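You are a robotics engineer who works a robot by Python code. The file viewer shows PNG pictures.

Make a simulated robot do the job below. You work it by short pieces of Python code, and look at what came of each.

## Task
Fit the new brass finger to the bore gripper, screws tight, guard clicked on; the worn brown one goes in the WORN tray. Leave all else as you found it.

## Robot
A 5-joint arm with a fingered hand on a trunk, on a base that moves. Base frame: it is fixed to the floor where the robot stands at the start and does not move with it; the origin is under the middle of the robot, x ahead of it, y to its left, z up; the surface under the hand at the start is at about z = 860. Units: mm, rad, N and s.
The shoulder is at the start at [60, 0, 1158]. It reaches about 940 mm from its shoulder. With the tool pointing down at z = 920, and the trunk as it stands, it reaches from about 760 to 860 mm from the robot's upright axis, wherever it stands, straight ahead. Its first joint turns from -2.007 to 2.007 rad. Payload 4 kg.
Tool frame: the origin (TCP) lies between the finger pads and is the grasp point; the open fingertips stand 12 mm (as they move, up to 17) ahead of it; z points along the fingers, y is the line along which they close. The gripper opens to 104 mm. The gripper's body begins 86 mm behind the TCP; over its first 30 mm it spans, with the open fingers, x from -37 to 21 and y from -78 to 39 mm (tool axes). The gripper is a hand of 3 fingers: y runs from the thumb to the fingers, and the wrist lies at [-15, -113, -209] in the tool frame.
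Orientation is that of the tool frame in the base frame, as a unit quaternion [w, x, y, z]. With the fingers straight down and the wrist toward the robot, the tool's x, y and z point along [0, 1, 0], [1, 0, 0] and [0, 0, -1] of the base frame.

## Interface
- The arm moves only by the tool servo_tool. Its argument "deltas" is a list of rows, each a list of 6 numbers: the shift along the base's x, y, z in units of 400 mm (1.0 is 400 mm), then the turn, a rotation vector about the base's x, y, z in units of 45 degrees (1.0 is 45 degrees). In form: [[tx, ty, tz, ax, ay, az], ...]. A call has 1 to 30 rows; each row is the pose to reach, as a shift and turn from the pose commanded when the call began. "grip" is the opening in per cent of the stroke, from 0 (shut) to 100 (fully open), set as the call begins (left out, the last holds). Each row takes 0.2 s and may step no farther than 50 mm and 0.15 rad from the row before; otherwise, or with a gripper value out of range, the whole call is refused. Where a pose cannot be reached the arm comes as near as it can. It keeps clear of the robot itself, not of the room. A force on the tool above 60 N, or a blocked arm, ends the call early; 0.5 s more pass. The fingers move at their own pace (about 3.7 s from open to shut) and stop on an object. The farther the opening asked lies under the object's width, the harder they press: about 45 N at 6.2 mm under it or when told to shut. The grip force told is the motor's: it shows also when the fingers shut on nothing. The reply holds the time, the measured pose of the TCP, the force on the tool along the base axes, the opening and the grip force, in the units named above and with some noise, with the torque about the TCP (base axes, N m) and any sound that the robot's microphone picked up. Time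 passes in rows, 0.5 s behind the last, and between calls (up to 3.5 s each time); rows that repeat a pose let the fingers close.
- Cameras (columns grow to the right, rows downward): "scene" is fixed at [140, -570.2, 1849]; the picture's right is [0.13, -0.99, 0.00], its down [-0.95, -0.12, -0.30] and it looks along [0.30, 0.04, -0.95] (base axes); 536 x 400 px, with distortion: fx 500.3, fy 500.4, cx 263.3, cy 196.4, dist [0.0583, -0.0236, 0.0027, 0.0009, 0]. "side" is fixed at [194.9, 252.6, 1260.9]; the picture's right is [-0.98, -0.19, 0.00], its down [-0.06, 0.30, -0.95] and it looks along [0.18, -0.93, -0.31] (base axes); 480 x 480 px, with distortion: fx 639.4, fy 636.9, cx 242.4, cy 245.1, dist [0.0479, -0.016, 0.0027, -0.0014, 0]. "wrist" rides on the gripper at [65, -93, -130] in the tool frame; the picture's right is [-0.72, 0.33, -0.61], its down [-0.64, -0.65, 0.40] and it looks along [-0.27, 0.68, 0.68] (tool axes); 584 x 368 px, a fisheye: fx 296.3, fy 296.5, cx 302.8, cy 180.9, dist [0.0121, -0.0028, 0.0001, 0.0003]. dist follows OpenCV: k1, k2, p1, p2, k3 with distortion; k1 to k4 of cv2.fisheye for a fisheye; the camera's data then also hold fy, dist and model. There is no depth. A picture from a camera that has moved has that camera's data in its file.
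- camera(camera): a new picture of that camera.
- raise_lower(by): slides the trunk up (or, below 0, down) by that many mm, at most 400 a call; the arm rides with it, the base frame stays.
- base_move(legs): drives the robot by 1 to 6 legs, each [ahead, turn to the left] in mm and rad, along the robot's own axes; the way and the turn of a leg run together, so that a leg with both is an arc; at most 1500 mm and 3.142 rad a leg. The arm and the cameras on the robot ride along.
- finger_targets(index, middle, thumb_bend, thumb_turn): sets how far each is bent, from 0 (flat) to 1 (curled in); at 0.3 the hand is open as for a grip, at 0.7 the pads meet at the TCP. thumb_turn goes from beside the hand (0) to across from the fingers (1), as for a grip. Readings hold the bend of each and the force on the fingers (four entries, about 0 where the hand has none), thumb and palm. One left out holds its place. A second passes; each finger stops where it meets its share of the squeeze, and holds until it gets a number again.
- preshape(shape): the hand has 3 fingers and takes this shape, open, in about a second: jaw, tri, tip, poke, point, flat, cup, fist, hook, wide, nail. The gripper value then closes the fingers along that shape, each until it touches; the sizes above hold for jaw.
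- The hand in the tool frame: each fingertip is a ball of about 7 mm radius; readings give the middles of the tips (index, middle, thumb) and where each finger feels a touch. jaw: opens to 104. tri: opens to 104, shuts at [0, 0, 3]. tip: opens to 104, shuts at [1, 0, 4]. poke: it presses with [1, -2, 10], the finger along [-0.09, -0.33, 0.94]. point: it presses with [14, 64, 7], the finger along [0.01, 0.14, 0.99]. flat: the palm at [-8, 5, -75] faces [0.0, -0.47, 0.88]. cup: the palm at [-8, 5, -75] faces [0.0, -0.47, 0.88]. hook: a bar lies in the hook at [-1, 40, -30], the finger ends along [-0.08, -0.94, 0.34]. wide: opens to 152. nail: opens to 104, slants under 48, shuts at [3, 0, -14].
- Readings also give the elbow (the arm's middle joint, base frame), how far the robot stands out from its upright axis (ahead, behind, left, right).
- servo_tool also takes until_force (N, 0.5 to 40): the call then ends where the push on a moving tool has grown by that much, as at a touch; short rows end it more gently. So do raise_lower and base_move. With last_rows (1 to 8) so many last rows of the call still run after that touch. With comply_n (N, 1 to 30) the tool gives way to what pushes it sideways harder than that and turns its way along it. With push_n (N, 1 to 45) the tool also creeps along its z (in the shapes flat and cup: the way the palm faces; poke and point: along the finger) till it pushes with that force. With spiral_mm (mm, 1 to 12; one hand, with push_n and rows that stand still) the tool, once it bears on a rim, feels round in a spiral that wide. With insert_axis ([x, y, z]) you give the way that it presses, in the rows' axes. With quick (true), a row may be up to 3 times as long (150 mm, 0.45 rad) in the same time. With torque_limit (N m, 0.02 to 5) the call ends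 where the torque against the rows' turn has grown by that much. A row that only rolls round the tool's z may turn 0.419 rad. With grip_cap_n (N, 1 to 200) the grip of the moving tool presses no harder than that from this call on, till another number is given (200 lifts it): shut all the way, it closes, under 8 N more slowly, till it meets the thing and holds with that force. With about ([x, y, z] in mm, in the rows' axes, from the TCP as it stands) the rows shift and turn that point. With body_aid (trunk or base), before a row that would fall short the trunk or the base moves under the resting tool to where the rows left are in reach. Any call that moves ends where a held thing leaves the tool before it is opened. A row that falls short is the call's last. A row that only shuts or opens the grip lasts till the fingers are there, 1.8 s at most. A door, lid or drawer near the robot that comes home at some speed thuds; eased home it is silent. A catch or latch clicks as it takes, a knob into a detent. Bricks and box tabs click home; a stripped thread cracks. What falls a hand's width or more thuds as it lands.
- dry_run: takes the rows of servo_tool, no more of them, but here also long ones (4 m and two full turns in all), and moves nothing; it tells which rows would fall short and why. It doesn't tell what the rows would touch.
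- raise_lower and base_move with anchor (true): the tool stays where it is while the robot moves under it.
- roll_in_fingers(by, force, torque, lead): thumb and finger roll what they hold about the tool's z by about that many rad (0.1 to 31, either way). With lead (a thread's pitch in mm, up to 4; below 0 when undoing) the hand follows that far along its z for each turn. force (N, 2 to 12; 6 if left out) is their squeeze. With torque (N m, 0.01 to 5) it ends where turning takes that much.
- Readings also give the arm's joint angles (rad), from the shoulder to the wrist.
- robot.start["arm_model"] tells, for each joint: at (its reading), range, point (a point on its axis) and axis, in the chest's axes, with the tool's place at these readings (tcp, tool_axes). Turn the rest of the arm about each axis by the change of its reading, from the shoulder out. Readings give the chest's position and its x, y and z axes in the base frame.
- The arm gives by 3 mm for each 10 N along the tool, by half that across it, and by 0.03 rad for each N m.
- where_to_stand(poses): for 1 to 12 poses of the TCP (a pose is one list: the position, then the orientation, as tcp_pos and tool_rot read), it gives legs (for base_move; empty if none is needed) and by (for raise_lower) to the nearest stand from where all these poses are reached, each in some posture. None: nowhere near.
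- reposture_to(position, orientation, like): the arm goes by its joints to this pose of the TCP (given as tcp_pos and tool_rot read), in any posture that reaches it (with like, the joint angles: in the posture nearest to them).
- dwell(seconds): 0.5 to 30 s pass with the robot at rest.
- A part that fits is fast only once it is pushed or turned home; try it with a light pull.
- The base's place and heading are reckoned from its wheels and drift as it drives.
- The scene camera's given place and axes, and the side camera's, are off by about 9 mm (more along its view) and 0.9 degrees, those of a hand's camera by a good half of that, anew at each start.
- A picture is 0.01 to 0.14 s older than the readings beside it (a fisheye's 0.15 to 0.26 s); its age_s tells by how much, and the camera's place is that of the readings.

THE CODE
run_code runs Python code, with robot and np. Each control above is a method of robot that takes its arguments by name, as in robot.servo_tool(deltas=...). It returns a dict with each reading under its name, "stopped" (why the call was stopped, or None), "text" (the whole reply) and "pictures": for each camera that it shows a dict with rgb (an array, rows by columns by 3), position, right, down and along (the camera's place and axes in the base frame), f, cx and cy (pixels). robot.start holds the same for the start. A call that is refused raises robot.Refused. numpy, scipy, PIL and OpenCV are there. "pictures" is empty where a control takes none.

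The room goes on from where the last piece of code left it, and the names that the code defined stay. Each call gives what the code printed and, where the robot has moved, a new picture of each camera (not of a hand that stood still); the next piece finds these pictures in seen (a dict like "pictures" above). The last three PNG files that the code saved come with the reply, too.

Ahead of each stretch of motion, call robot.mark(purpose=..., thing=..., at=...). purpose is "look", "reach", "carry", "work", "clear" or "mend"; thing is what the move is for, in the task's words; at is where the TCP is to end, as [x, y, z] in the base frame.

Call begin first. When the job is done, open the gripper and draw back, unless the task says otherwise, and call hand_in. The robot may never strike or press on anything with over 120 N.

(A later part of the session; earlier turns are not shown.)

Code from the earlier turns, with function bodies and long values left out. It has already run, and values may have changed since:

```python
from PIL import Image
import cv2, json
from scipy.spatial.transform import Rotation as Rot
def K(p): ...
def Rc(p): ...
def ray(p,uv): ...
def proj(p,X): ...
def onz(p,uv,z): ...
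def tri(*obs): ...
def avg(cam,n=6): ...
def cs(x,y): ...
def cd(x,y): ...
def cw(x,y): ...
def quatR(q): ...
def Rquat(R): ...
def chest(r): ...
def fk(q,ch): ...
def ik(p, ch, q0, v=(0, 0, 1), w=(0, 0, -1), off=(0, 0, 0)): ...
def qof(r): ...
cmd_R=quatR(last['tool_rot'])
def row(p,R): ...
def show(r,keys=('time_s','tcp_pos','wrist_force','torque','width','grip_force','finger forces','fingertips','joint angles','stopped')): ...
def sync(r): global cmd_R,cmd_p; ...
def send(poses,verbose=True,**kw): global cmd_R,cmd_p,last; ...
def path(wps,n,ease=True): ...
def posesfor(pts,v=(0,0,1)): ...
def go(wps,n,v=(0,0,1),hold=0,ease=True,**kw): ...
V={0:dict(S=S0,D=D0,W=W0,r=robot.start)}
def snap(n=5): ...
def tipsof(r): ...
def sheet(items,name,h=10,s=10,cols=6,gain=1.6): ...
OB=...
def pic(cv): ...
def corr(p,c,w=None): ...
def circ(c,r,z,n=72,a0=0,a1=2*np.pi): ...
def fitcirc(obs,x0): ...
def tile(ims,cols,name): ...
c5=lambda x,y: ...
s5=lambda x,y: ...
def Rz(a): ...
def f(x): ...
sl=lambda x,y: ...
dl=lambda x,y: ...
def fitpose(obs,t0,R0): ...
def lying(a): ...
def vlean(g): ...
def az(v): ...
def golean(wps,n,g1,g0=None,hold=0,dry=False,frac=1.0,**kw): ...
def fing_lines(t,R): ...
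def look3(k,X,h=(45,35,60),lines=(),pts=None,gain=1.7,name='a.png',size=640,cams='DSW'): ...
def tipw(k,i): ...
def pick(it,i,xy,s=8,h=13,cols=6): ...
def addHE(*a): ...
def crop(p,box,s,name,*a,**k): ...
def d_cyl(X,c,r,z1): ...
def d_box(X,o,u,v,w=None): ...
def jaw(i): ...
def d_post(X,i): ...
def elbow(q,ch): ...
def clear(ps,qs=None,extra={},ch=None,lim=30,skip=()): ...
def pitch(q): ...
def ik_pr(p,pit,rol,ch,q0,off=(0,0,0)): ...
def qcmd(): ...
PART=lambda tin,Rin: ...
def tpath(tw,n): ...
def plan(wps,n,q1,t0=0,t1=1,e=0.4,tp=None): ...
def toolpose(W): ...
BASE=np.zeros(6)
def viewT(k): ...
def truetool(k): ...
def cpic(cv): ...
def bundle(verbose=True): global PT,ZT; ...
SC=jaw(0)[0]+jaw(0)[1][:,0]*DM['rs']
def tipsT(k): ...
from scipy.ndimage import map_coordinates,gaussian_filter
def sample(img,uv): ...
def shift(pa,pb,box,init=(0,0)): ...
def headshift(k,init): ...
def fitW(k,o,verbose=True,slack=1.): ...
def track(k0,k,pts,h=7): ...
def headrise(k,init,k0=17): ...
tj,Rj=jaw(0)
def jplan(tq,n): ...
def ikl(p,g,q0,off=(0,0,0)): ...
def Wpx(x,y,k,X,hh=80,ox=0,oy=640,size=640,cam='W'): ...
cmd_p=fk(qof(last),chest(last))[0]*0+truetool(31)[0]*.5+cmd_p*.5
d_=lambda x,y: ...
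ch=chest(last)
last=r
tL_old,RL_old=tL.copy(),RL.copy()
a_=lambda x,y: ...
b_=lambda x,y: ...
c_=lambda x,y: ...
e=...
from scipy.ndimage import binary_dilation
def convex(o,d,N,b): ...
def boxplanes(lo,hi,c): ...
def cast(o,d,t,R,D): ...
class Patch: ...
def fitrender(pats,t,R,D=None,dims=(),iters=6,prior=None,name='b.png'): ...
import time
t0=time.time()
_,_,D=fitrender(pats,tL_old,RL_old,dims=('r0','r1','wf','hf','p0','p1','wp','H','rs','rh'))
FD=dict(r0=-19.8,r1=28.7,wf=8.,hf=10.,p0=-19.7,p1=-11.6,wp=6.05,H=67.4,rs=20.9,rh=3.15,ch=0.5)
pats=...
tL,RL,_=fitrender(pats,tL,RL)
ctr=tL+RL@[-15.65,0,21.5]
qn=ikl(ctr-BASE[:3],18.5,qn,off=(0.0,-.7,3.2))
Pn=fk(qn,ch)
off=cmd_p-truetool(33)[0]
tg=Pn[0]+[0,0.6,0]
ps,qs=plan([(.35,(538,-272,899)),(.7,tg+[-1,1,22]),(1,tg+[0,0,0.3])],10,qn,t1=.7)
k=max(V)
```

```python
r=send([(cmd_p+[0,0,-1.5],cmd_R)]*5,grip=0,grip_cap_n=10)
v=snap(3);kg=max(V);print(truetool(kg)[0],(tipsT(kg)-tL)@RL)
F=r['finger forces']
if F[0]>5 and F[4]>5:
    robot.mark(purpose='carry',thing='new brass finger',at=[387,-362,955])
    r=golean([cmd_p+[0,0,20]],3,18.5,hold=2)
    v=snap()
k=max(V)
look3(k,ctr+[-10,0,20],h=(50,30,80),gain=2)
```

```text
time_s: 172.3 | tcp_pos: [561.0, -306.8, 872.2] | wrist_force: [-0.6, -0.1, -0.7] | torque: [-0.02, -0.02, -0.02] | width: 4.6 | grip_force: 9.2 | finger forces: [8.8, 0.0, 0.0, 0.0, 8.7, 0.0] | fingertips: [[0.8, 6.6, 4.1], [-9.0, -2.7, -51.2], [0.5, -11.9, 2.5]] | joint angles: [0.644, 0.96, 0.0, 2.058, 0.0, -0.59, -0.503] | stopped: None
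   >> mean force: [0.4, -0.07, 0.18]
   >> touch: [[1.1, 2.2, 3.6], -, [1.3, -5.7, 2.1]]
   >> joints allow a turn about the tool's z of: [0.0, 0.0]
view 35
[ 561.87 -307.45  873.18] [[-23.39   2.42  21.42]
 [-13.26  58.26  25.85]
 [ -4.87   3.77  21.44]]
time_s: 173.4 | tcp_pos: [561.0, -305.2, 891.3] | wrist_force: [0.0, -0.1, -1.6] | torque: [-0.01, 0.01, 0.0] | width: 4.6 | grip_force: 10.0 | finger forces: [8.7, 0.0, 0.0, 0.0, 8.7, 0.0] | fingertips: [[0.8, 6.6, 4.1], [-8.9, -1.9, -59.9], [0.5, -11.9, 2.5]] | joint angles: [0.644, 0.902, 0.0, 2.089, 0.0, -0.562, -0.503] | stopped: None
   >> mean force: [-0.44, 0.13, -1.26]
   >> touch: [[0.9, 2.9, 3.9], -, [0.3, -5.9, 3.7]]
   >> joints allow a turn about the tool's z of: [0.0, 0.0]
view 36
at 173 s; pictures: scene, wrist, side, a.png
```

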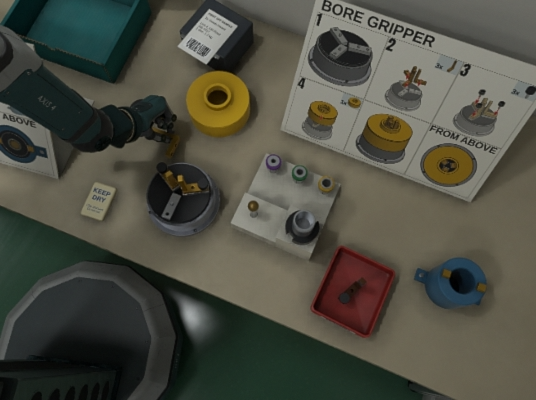

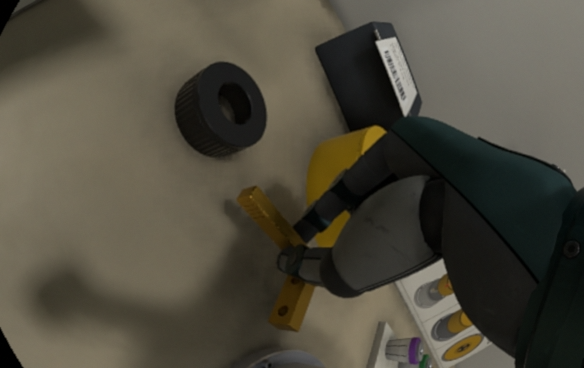

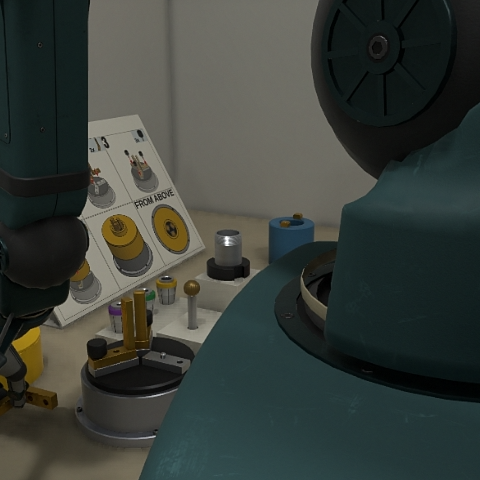

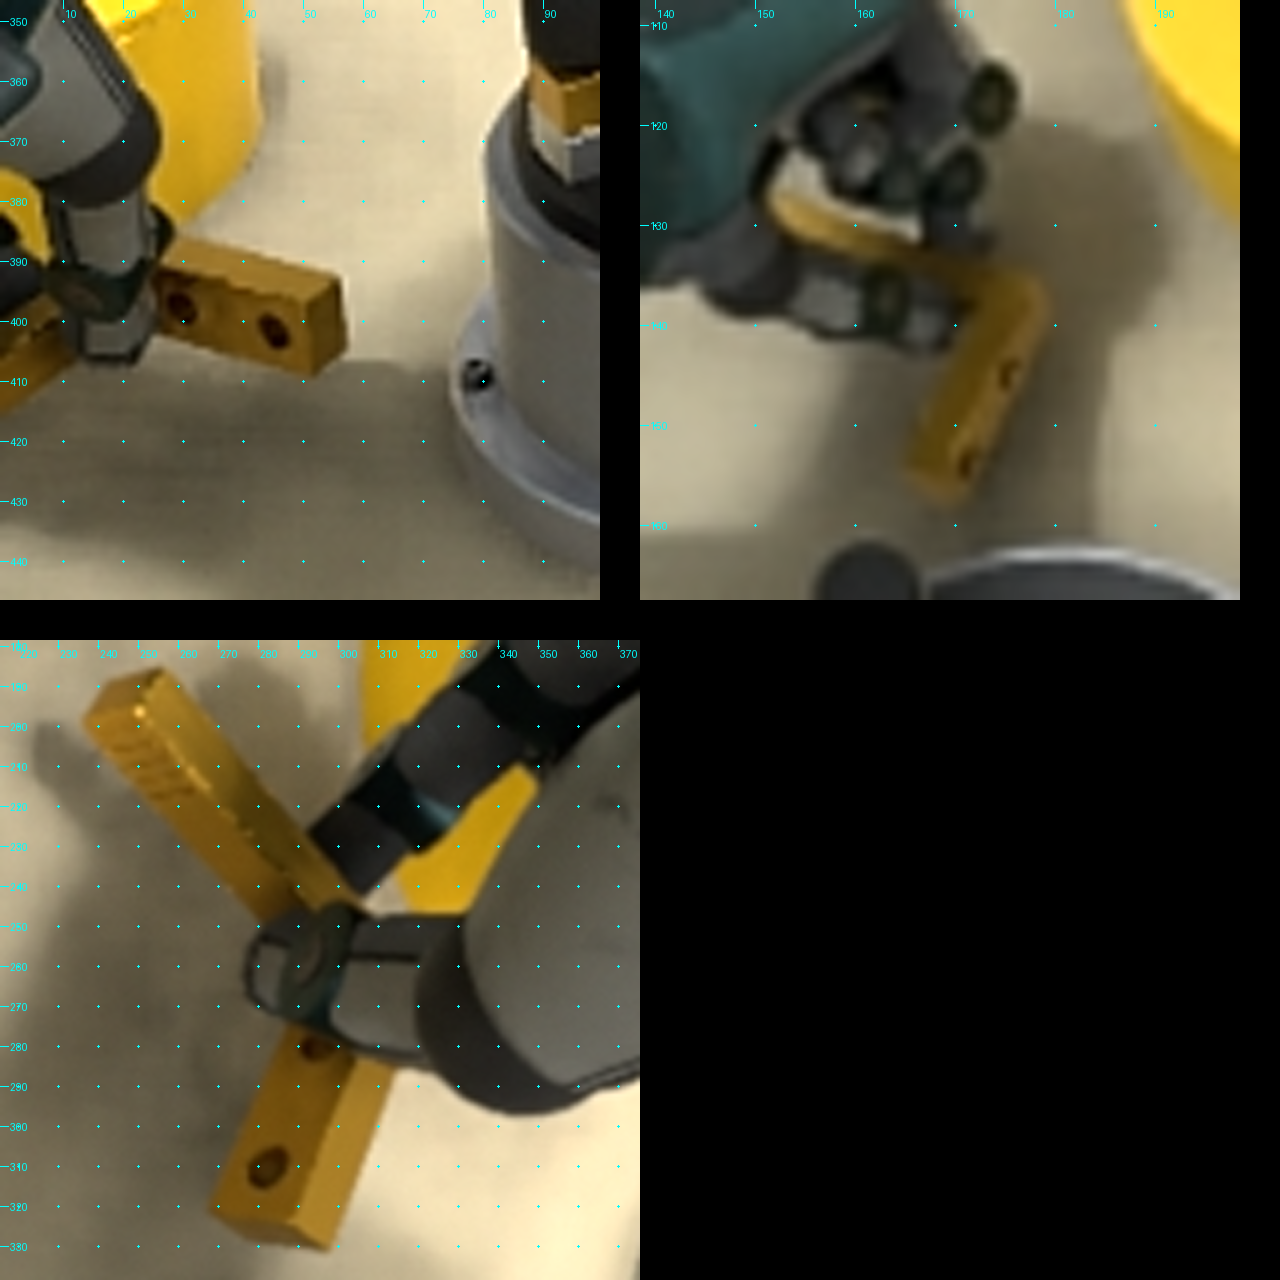

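```python
WOCC=[[(292,226),(330,180),(380,180),(380,300),(340,300),(318,288),(300,282),(290,277),(276,271),(274,257),(280,247),(290,243),(304,243),(305,240)]]
t_,R_=tL+[0,0,19],RL
pats=[Patch('W36',t_,R_,WOCC),Patch('D36',t_,R_,[[(0,370),(29,370),(29,386),(27,392),(26,404),(22,409),(11,409),(11,399),(6,396),(0,400)]]),Patch('S36',t_,R_,[[(140,120),(176,120),(176,133),(168,132),(152,126),(150,131),(171,137),(169,144),(140,144)]])]
t_,R_,_=fitrender(pats,t_,R_,iters=8)
p,R=truetool(36);Rin=R.T@R_;tin=R.T@(t_-p);print(tin,Rin,(tipsT(36)-t_)@R_)
ch=chest(last)
qi,e=ik(tj+[0,0,14],ch,np.array([1.05,1.2,2.4,-1.7,1.3]),Rin[:,2],(0,0,1),tin);Pi=fk(qi,ch);print(qi,e,Pi[0],az((Pi[1]@Rin)[:,0]))
ps,qs=plan([(.2,(545,-325,965)),(.42,(490,-375,1040)),(.62,(420,-402,1046)),(.8,(385,-385,1010)),(1,Pi[0])],28,qi,t0=.08,t1=.92,e=.3)
clear(ps,qs,PART(tin,Rin),lim=40)
print(robot.dry_run(deltas=[row(*x) for x in ps])['text'])
```

```text
last step [-0.    0.01  0.02  0.08 -0.03  0.07] sd [0.05 0.09 0.08 0.1  0.11 0.1 ] rms 7.1
[-20.24 -17.9   11.14] [[-0.01 -0.29  0.96]
 [-1.   -0.   -0.01]
 [ 0.01 -0.96 -0.29]] [[-24.82   0.55  21.81]
 [-16.69  64.64  31.2 ]
 [ -6.33   2.23  22.26]]
[ 1.1   1.2   2.43 -1.82  1.4 ] 2.4529327169686973e-13 [ 386.6  -364.22  968.28] 64.67984946876136
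max step 20.0 0.122
{'table': (23.1, 'toe', 0), 'body': (14.1, 'toe', 3), 'post1': (9.5, 'toe', 14), 'post2': (9.6, 'toe', 13), 'scr2': (17.2, 'toe', 6), 'guard': (33.6, 'mpip', 0), 'ring': (19.8, 'top', 0)}
every row is in reach
fingertips at the last pose, as now bent (base frame): [[387.0, -373.0, 968.0], [334.0, -338.0, 977.0], [394.0, -355.0, 968.0]]
at 173 s; pictures: scene, wrist, side, b.png
```

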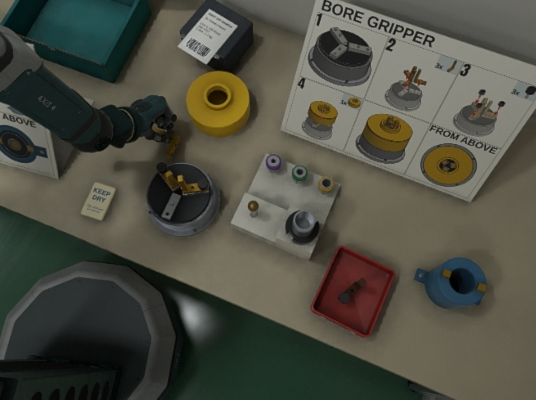

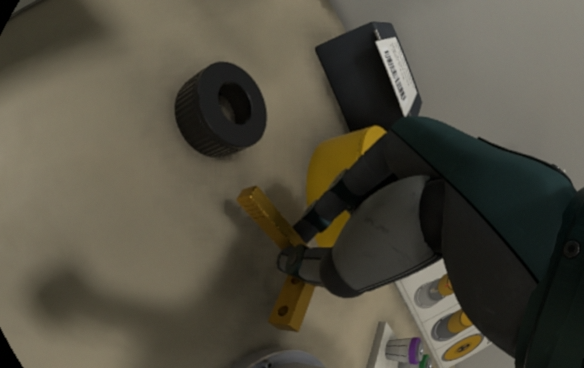

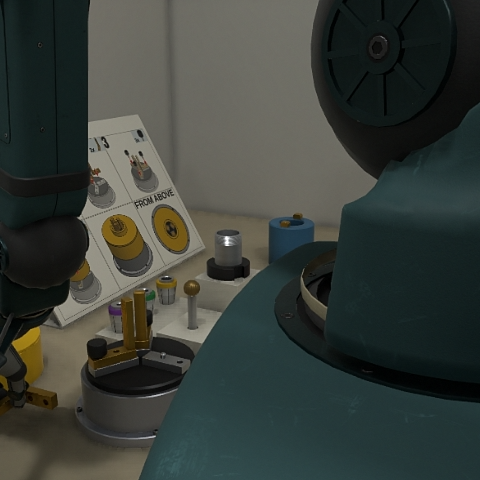

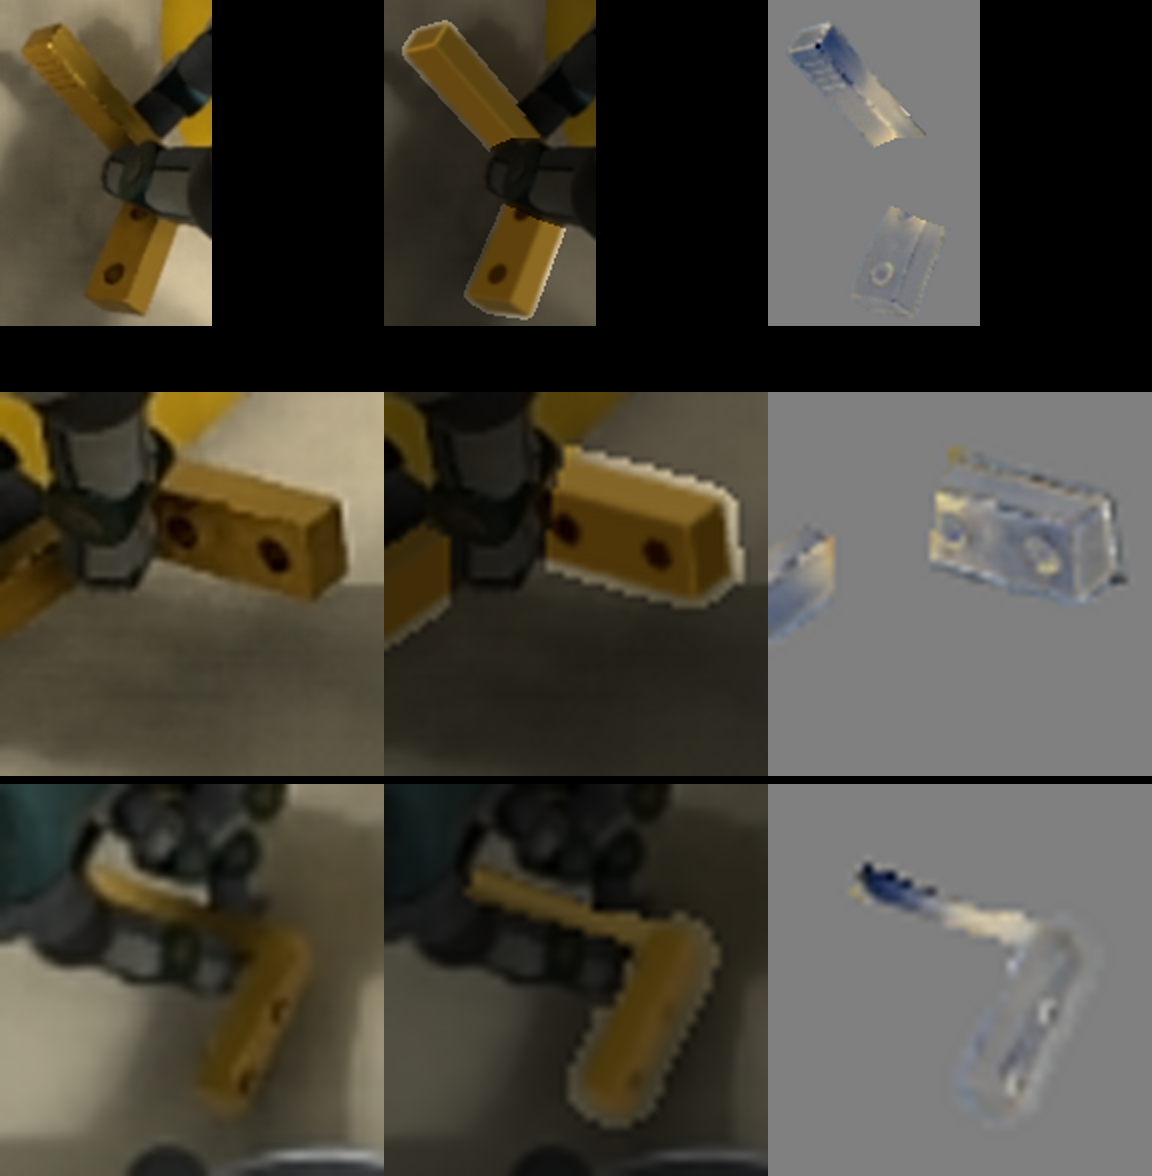

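```python
ps,qs=plan([(.2,(552,-322,970)),(.42,(495,-385,1046)),(.62,(422,-412,1050)),(.8,(385,-390,1010)),(1,Pi[0])],28,qi,t0=.08,t1=.92,e=.3)
clear(ps,qs,PART(tin,Rin),lim=40)
r=send(ps+[ps[-1]]*2)
v=snap(8);k=max(V);p,R=truetool(k);print(p,cmd_p)
look3(k,tj+[0,0,35],h=(50,30,90),gain=2,pts=np.concatenate(fing_lines(p+R@tin,R@Rin)))
```

```text
max step 22.1 0.122
{'table': (23.4, 'toe', 0), 'body': (17.9, 'toe', 27), 'post1': (10.5, 'toe', 19), 'post2': (14.0, 'toe', 24), 'scr2': (26.8, 'toe', 5), 'guard': (33.7, 'mpip', 0), 'ring': (19.5, 'top', 0)}
time_s: 179.6 | tcp_pos: [386.2, -364.7, 970.1] | wrist_force: [-0.2, 0.5, -1.4] | torque: [0.01, 0.02, -0.01] | width: 4.1 | grip_force: 10.2 | finger forces: [9.3, 0.1, 0.1, 0.0, 9.3, 0.1] | fingertips: [[1.4, 8.4, 3.8], [-8.9, -1.9, -59.9], [-0.5, -10.6, 2.2]] | joint angles: [1.101, 1.204, 0.0, 2.428, 0.0, -1.82, 1.407] | stopped: None
   >> mean force: [0.18, -0.05, -1.18]
   >> touch: [[1.4, 3.3, 4.3], -, [-0.4, -6.1, 3.2]]
   >> joints allow a turn about the tool's z of: [0.0, 0.0]
view 37
[ 387.6  -365.8   968.59] [ 386.6  -364.22  968.28]
at 180 s; pictures: scene, wrist, side, a.png
```

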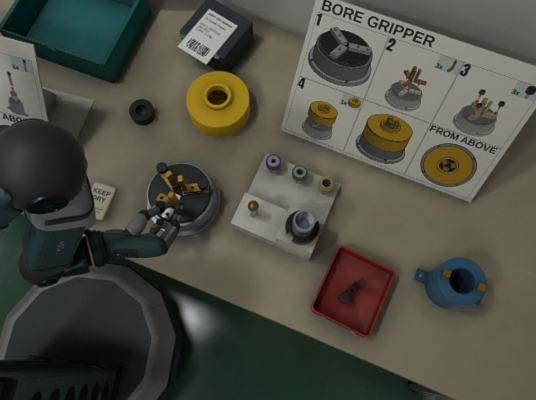

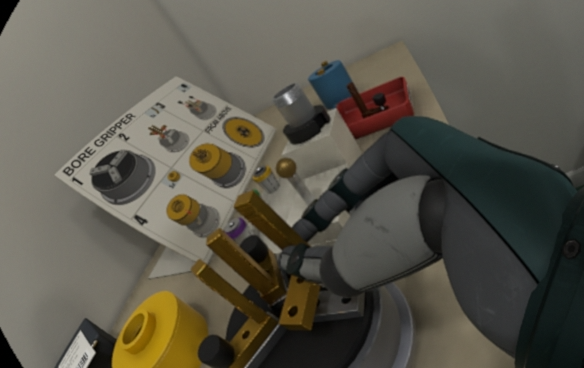

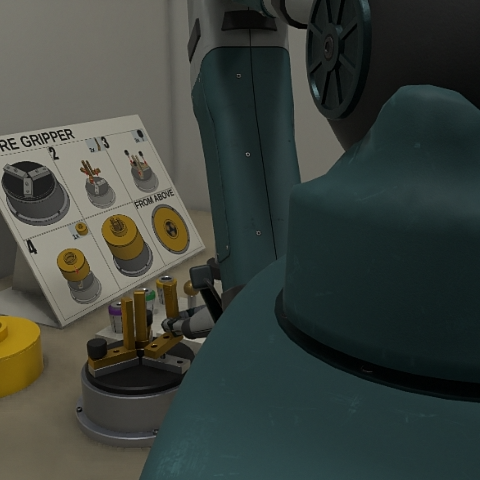

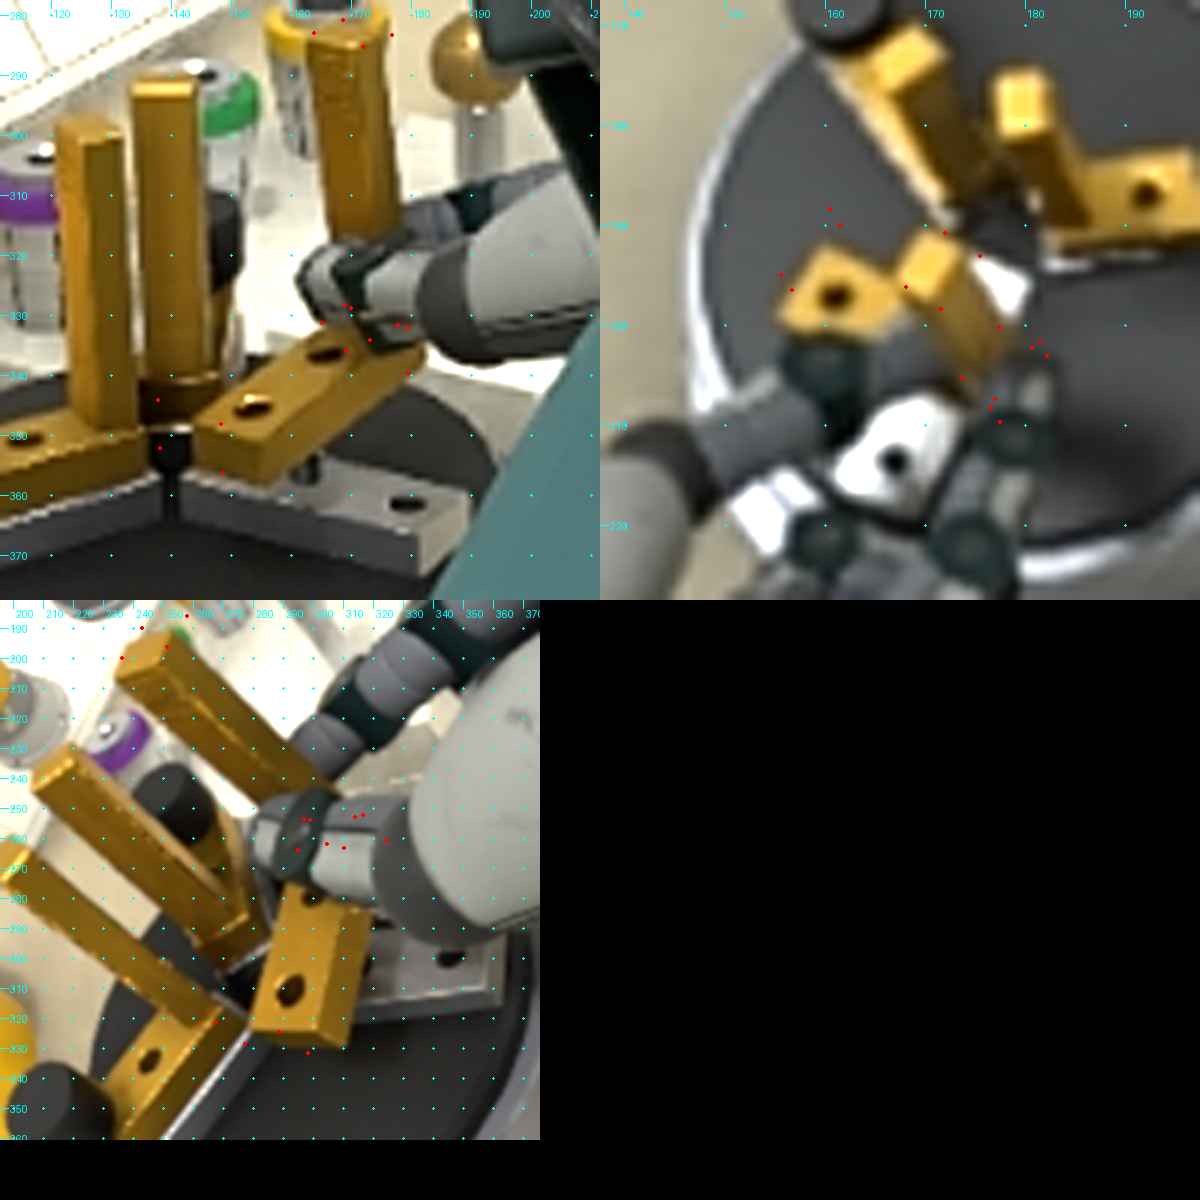

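```python
Xc=tj+[0,0,35]
pD=lambda x,y,k=37:Wpx(x,y,k,Xc,50,0,0,cam='D');pS=lambda x,y,k=37:Wpx(x,y,k,Xc,30,600,0,cam='S')
w0=np.array(Wpx(0,600,37,Xc,90,0,600));pW=lambda x,y:tuple(w0+np.array([x,y-600])/3)
PT['thr']=SC.copy()
cand=[(n,'W37') for n in('dh2','f1','f2','thr','purple','yellow','ball','cardTR','cardBR','label')]
it=[(n+' '+c,pic(c),proj(cpic(c),PT[n])) for n,c in cand]
sheet(it,'c.png',h=13,s=8,gain=1.8)
t_,R_,e=fitpose([('D37',pD(325,354),'0,0,hf'),('D37',pD(254,407),'rs,0,hf'),('D37',pD(193,432),'r1,-wf,hf'),('D37',pD(262,487),'r1,wf,0'),('D37',pD(344,38),'(p0+p1)/2,0,H'),
('S37',pS(835,297),'rs,0,hf'),('S37',pS(927,264),'(p0+p1)/2,0,H'),('W37',pW(291,991),'rs,0,hf'),('W37',pW(146,659),'(p0+p1)/2,0,H')],p+R@tin,R@Rin)
print(t_-tj,R_,e)
```

```text
[-3.78 -2.31 13.69] [[ 0.37 -0.93  0.07]
 [ 0.93  0.37  0.07]
 [-0.09  0.04  1.  ]] [-0.1  0.9 -0.6  1.  -0.8 -1.3  0.   0.5 -0.4  0.  -0.1 -0.2 -0.3 -0.1  1.3 -0.3 -0.1 -3.3]
at 180 s; pictures: c.png
```

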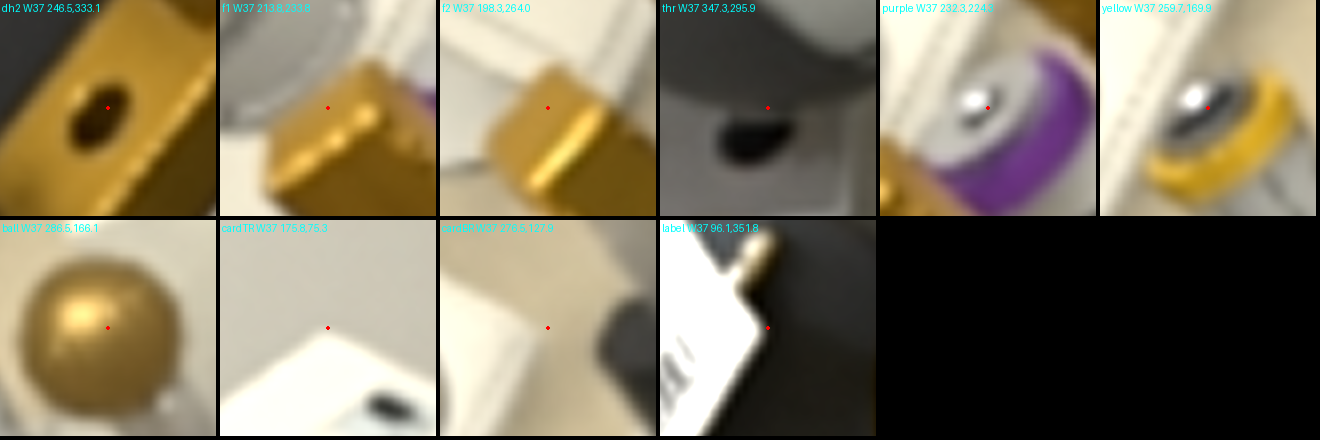

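```python
xy=[(98,118),(325,125),(544,130),(757,130),(980,108),(1202,110),(102,339),(325,329),(540,326),(766,328)]
o37=[(PT[n],pick(it,i,xy[i])) for i,(n,c) in enumerate(cand)]
fitW(37,o37,slack=2)
def occs(k,t):
    sD=proj(cpic('D37'),t)-proj(cpic('D37'),T37);sS=proj(cpic('S37'),t)-proj(cpic('S37'),T37)
    return [('W%d'%k,WOCC+[[(310,284),(330,284),(330,300),(318,300)]]),
    ('D%d'%k,[np.array([(159,322),(164,316),(178,315),(179,308),(210,300),(210,345),(184,340),(181,335),(174,337),(170,333),(163,333)])+sD,[(154,275),(163,275),(163,292),(154,292)],[(154,272),(182,272),(182,283),(154,283)],[(120,338),(143,338),(143,362),(120,362)],[(143,330),(152,330),(152,337),(143,345)]]),
    ('S%d'%k,[np.array([(150,201),(164,201),(168,199),(172,207),(177,208),(178,200),(190,198),(190,225),(150,225)])+sS,[(168,180),(180,180),(180,190),(168,190)]])]
T37=t_.copy()
def fitheld(k,t,R,iters=7):
    t,R,_=fitrender([Patch(c,t,R,o) for c,o in occs(k,t)],t,R,iters=iters)
    print('hole - dowel',t-tj,'tilt',np.degrees(R[:2,2]),'az',az(R[:,0]));return t,R
t_,R_=fitheld(37,t_,R_,9)
print((tipsT(37)-t_)@R_)
```

```text
DW 37 [-1.55 -0.27  1.29  3.59  3.74  1.29] res [ 0.4  0.2 -0.2  0.3  0.  -0.3 -0.1 -0.4  0.2  0.5 -0.   0.1 -0.  -0.1 -0.2 -0.6  0.3  0.1 -0.2 -0. ]
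last step [0.   0.   0.   0.05 0.01 0.05] sd [0.03 0.05 0.04 0.06 0.04 0.06] rms 9.0
hole - dowel [-3.53 -3.44 14.16] tilt [3.   4.66] az 69.94966698188206
[[-26.09   1.31  21.47]
 [-11.25  64.33  30.28]
 [ -6.95   1.72  22.28]]
at 180 s; pictures: b.png
```

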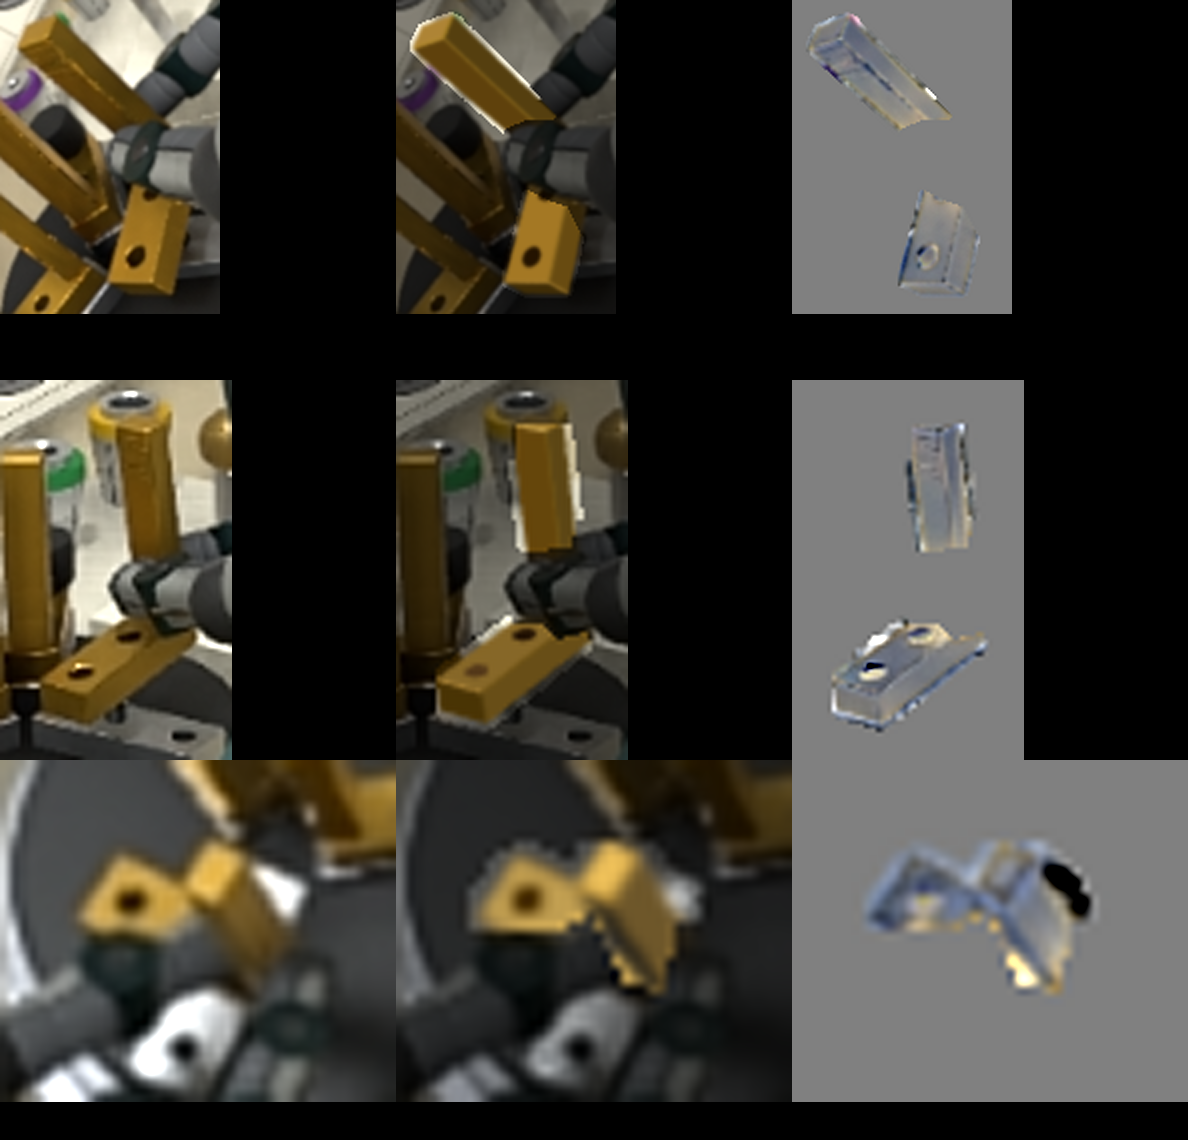

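```python
DOW=np.array([398.75,-349.6,931.7])
def correct(t,R,tgt,n,hold=1,**kw):
    Rin=cmd_R.T@R;tin=cmd_R.T@(t-cmd_p);ch=chest(last);q=qcmd();ps=[]
    for i in range(1,n+1):
        a=i/n;w=R[:,2]*(1-a)+np.array([0,0,1.])*a;w/=np.linalg.norm(w)
        q,e=ik(t+(tgt-t)*a,ch,q,Rin[:,2],w,tin);assert e<.1;ps.append(fk(q,ch))
    print(q);return send(ps+[ps[-1]]*hold,**kw)
r=correct(t_,R_,DOW+[0,0,7.5],3,hold=2)
v=snap(8);k=max(V);fitW(k,track(37,k,[PT[n] for n in('dh2','f1','f2','yellow','ball','cardTR')],h=6),slack=2)
p,R=truetool(k);p0,R0=truetool(37);t_,R_=fitheld(k,p+R@R0.T@(t_-p0),R@R0.T@R_);print(t_-DOW)
look3(k,tj+[0,0,25],h=(40,25,80),gain=2)
```

```text
[ 1.09  1.2   2.42 -1.77  1.49]
time_s: 180.8 | tcp_pos: [390.3, -362.3, 960.5] | wrist_force: [0.1, 0.0, -1.8] | torque: [0.01, 0.01, -0.02] | width: 4.1 | grip_force: 10.0 | finger forces: [9.6, 0.0, 0.1, 0.0, 9.6, 0.0] | fingertips: [[1.4, 8.4, 3.8], [-8.9, -1.9, -59.9], [-0.5, -10.6, 2.2]] | joint angles: [1.093, 1.204, 0.0, 2.421, 0.0, -1.766, 1.489] | stopped: None
   >> mean force: [-0.03, 0.17, -1.11]
   >> touch: [[1.2, 3.2, 4.4], -, [1.3, -6.4, 3.3]]
   >> joints allow a turn about the tool's z of: [0.349, 0.0]
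view 38
DW 38 [-0.36 -0.71  1.63 -0.57  5.94  0.67] res [ 0.1 -0.2 -0.8  0.4  0.  -0.2  0.1  0.3  0.7 -0.1 -0.3 -0.1]
last step [-0.   -0.   -0.01  0.02  0.03 -0.03] sd [0.03 0.05 0.05 0.07 0.05 0.07] rms 7.6
hole - dowel [1.03 0.5  6.76] tilt [0.41 0.74] az 68.96290617643008
[0.96 0.35 7.01]
at 181 s; pictures: scene, wrist, side, b.png, a.png
```

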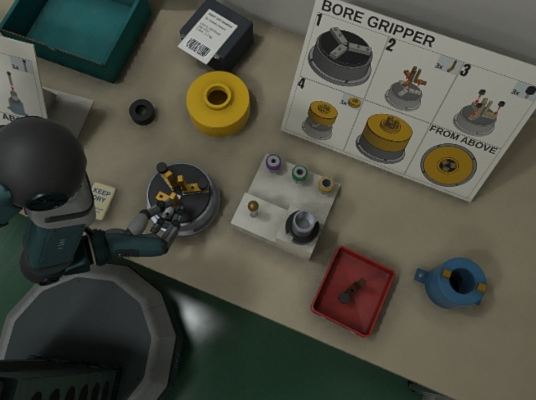

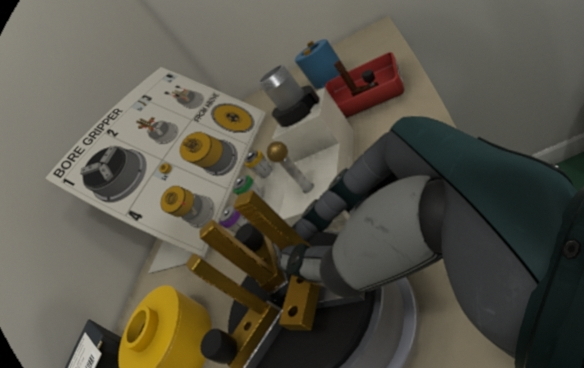

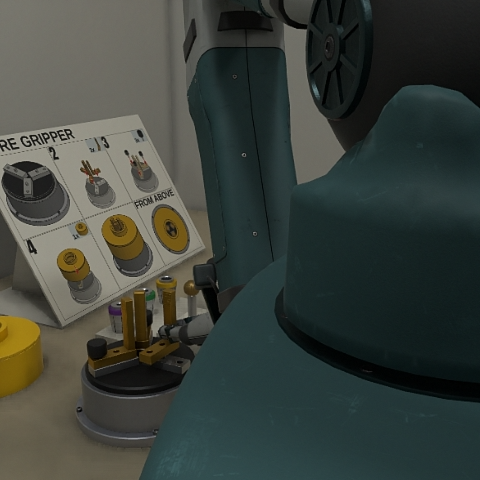

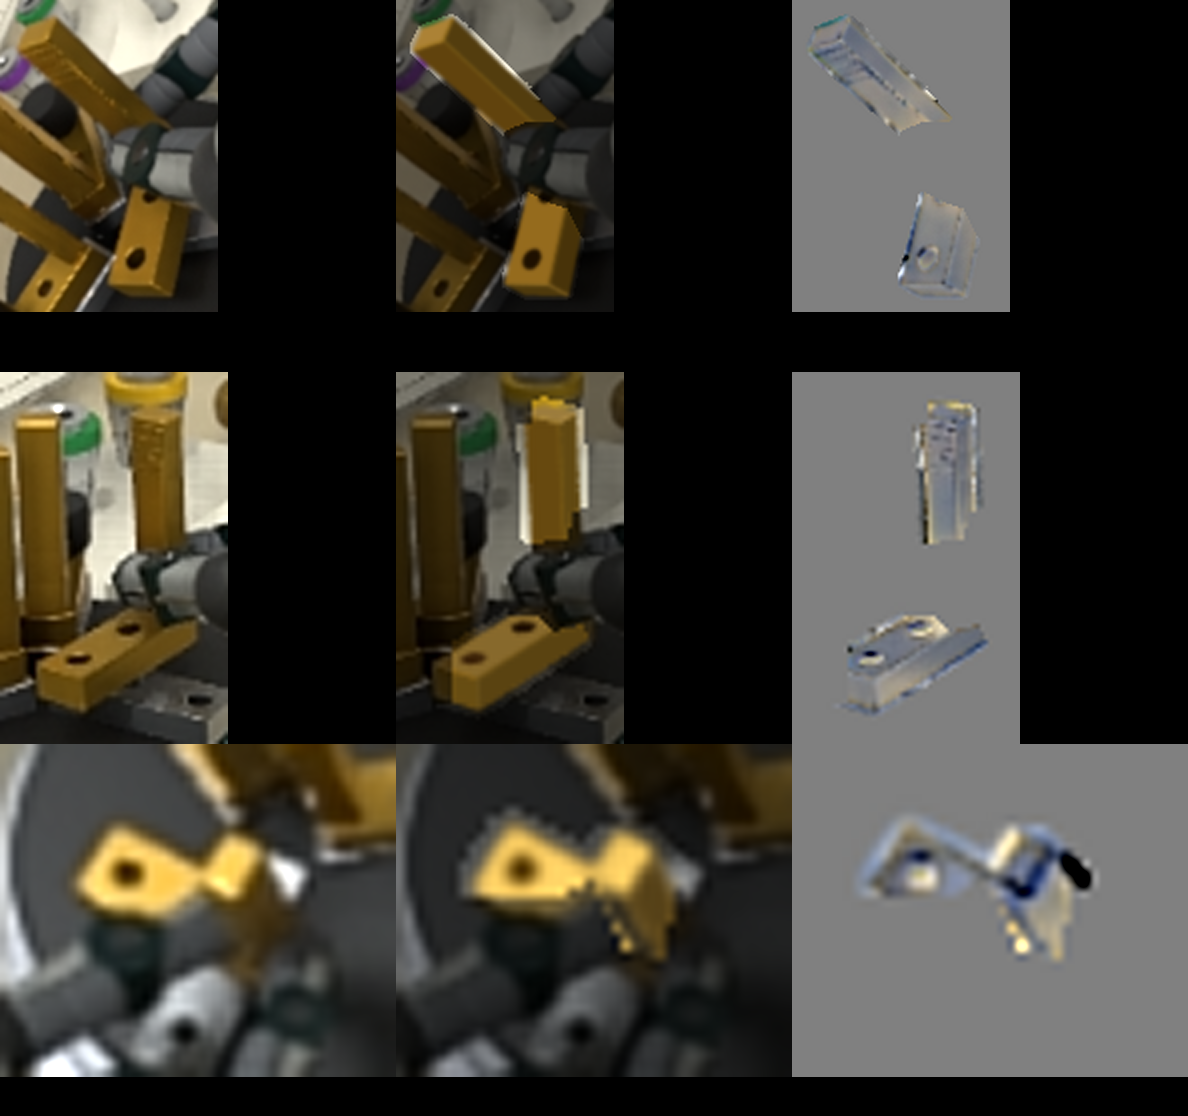

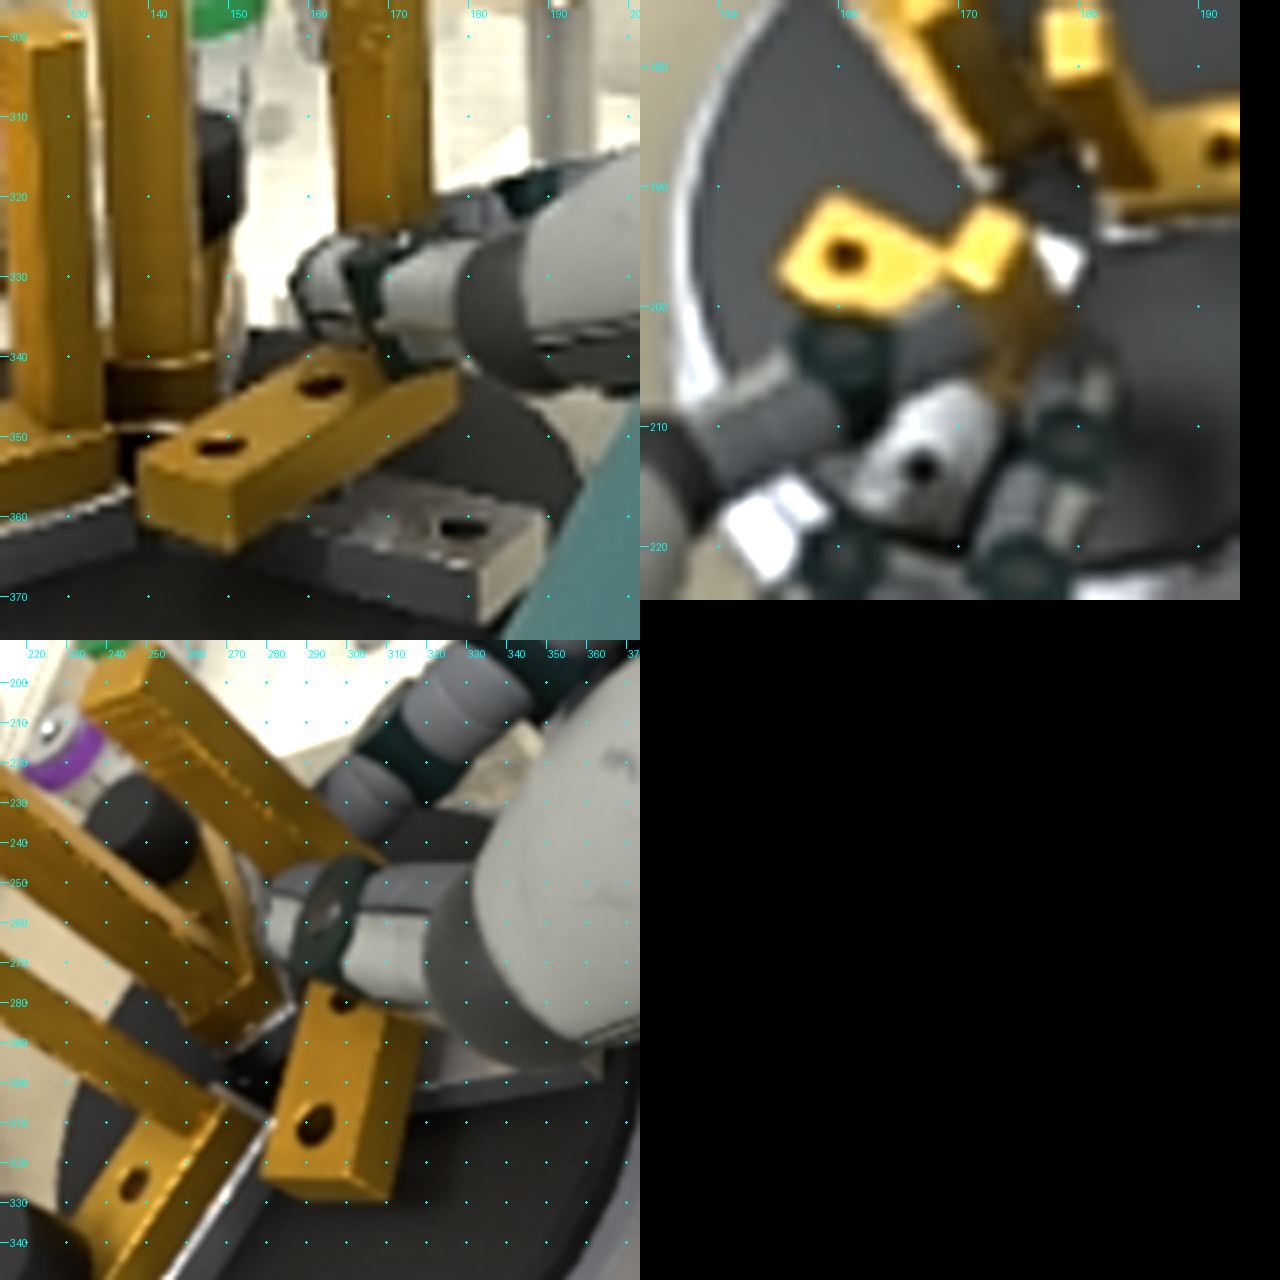

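```python
def descend(t,R,zs,**kw):
    Rin=cmd_R.T@R;tin=cmd_R.T@(t-cmd_p);ch=chest(last);q=qcmd();ps=[]
    for z in zs:
        q,e=ik(DOW+[0,0,z],ch,q,Rin[:,2],(0,0,1),tin);assert e<.1;ps.append(fk(q,ch))
    return send(ps,**kw),ps
robot.mark(purpose='work',thing='new brass finger',at=[389.5,-362.5,954])
r,ps=descend(t_,R_,[6,4.8,3.6,2.4,1.2,0,-0.8,-1.2],until_force=3.5)
v=snap(8);k=max(V);fitW(k,track(38,k,[PT[n] for n in('dh2','f2','yellow','ball','cardTR')],h=6),slack=2)
p,R=truetool(k);p0,R0=truetool(38);print(p-p0);t_,R_=fitheld(k,p+R@R0.T@(t_-p0),R@R0.T@R_);print(t_-DOW)
look3(k,tj+[0,0,25],h=(40,25,80),gain=2)
```

```text
time_s: 182.7 | tcp_pos: [386.3, -363.4, 954.7] | wrist_force: [-0.8, -0.4, 1.5] | torque: [-0.01, -0.05, 0.0] | width: 4.7 | grip_force: 10.4 | finger forces: [9.6, 0.0, 0.0, 0.0, 8.9, 0.1] | fingertips: [[0.8, 9.2, 4.9], [-8.9, -1.9, -59.9], [2.8, -9.8, 2.4]] | joint angles: [1.098, 1.22, 0.0, 2.412, 0.0, -1.765, 1.506] | stopped: stopped in row 7: the force on the tool changed by as much as was asked; the commanded pose now lies on the row's line, as far along as the tool got
   >> touch: [[2.1, 4.1, 3.5], -, [2.4, -4.7, 3.2]]
   >> joints allow a turn about the tool's z of: [0.349, 0.0]
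   >> stopped in row 7: the force on the tool changed by as much as was asked; the commanded pose now lies on the row's line, as far along as the tool got
view 39
DW 39 [-0.37 -0.7   0.12 -0.11  6.1   1.83] res [-0.1 -0.1 -0.   0.1 -0.1 -0.1  0.2 -0.1  0.   0.2]
[-2.81 -0.14 -5.66]
last step [ 0.03  0.05 -0.07  0.16  0.13 -0.43] sd [0.07 0.13 0.1  0.15 0.11 0.16] rms 19.3
hole - dowel [-0.81  3.54  0.46] tilt [ 1.42 -5.61] az 64.33676830697367
[-0.89  3.39  0.7 ]
at 183 s; pictures: scene, wrist, side, b.png, a.png
```

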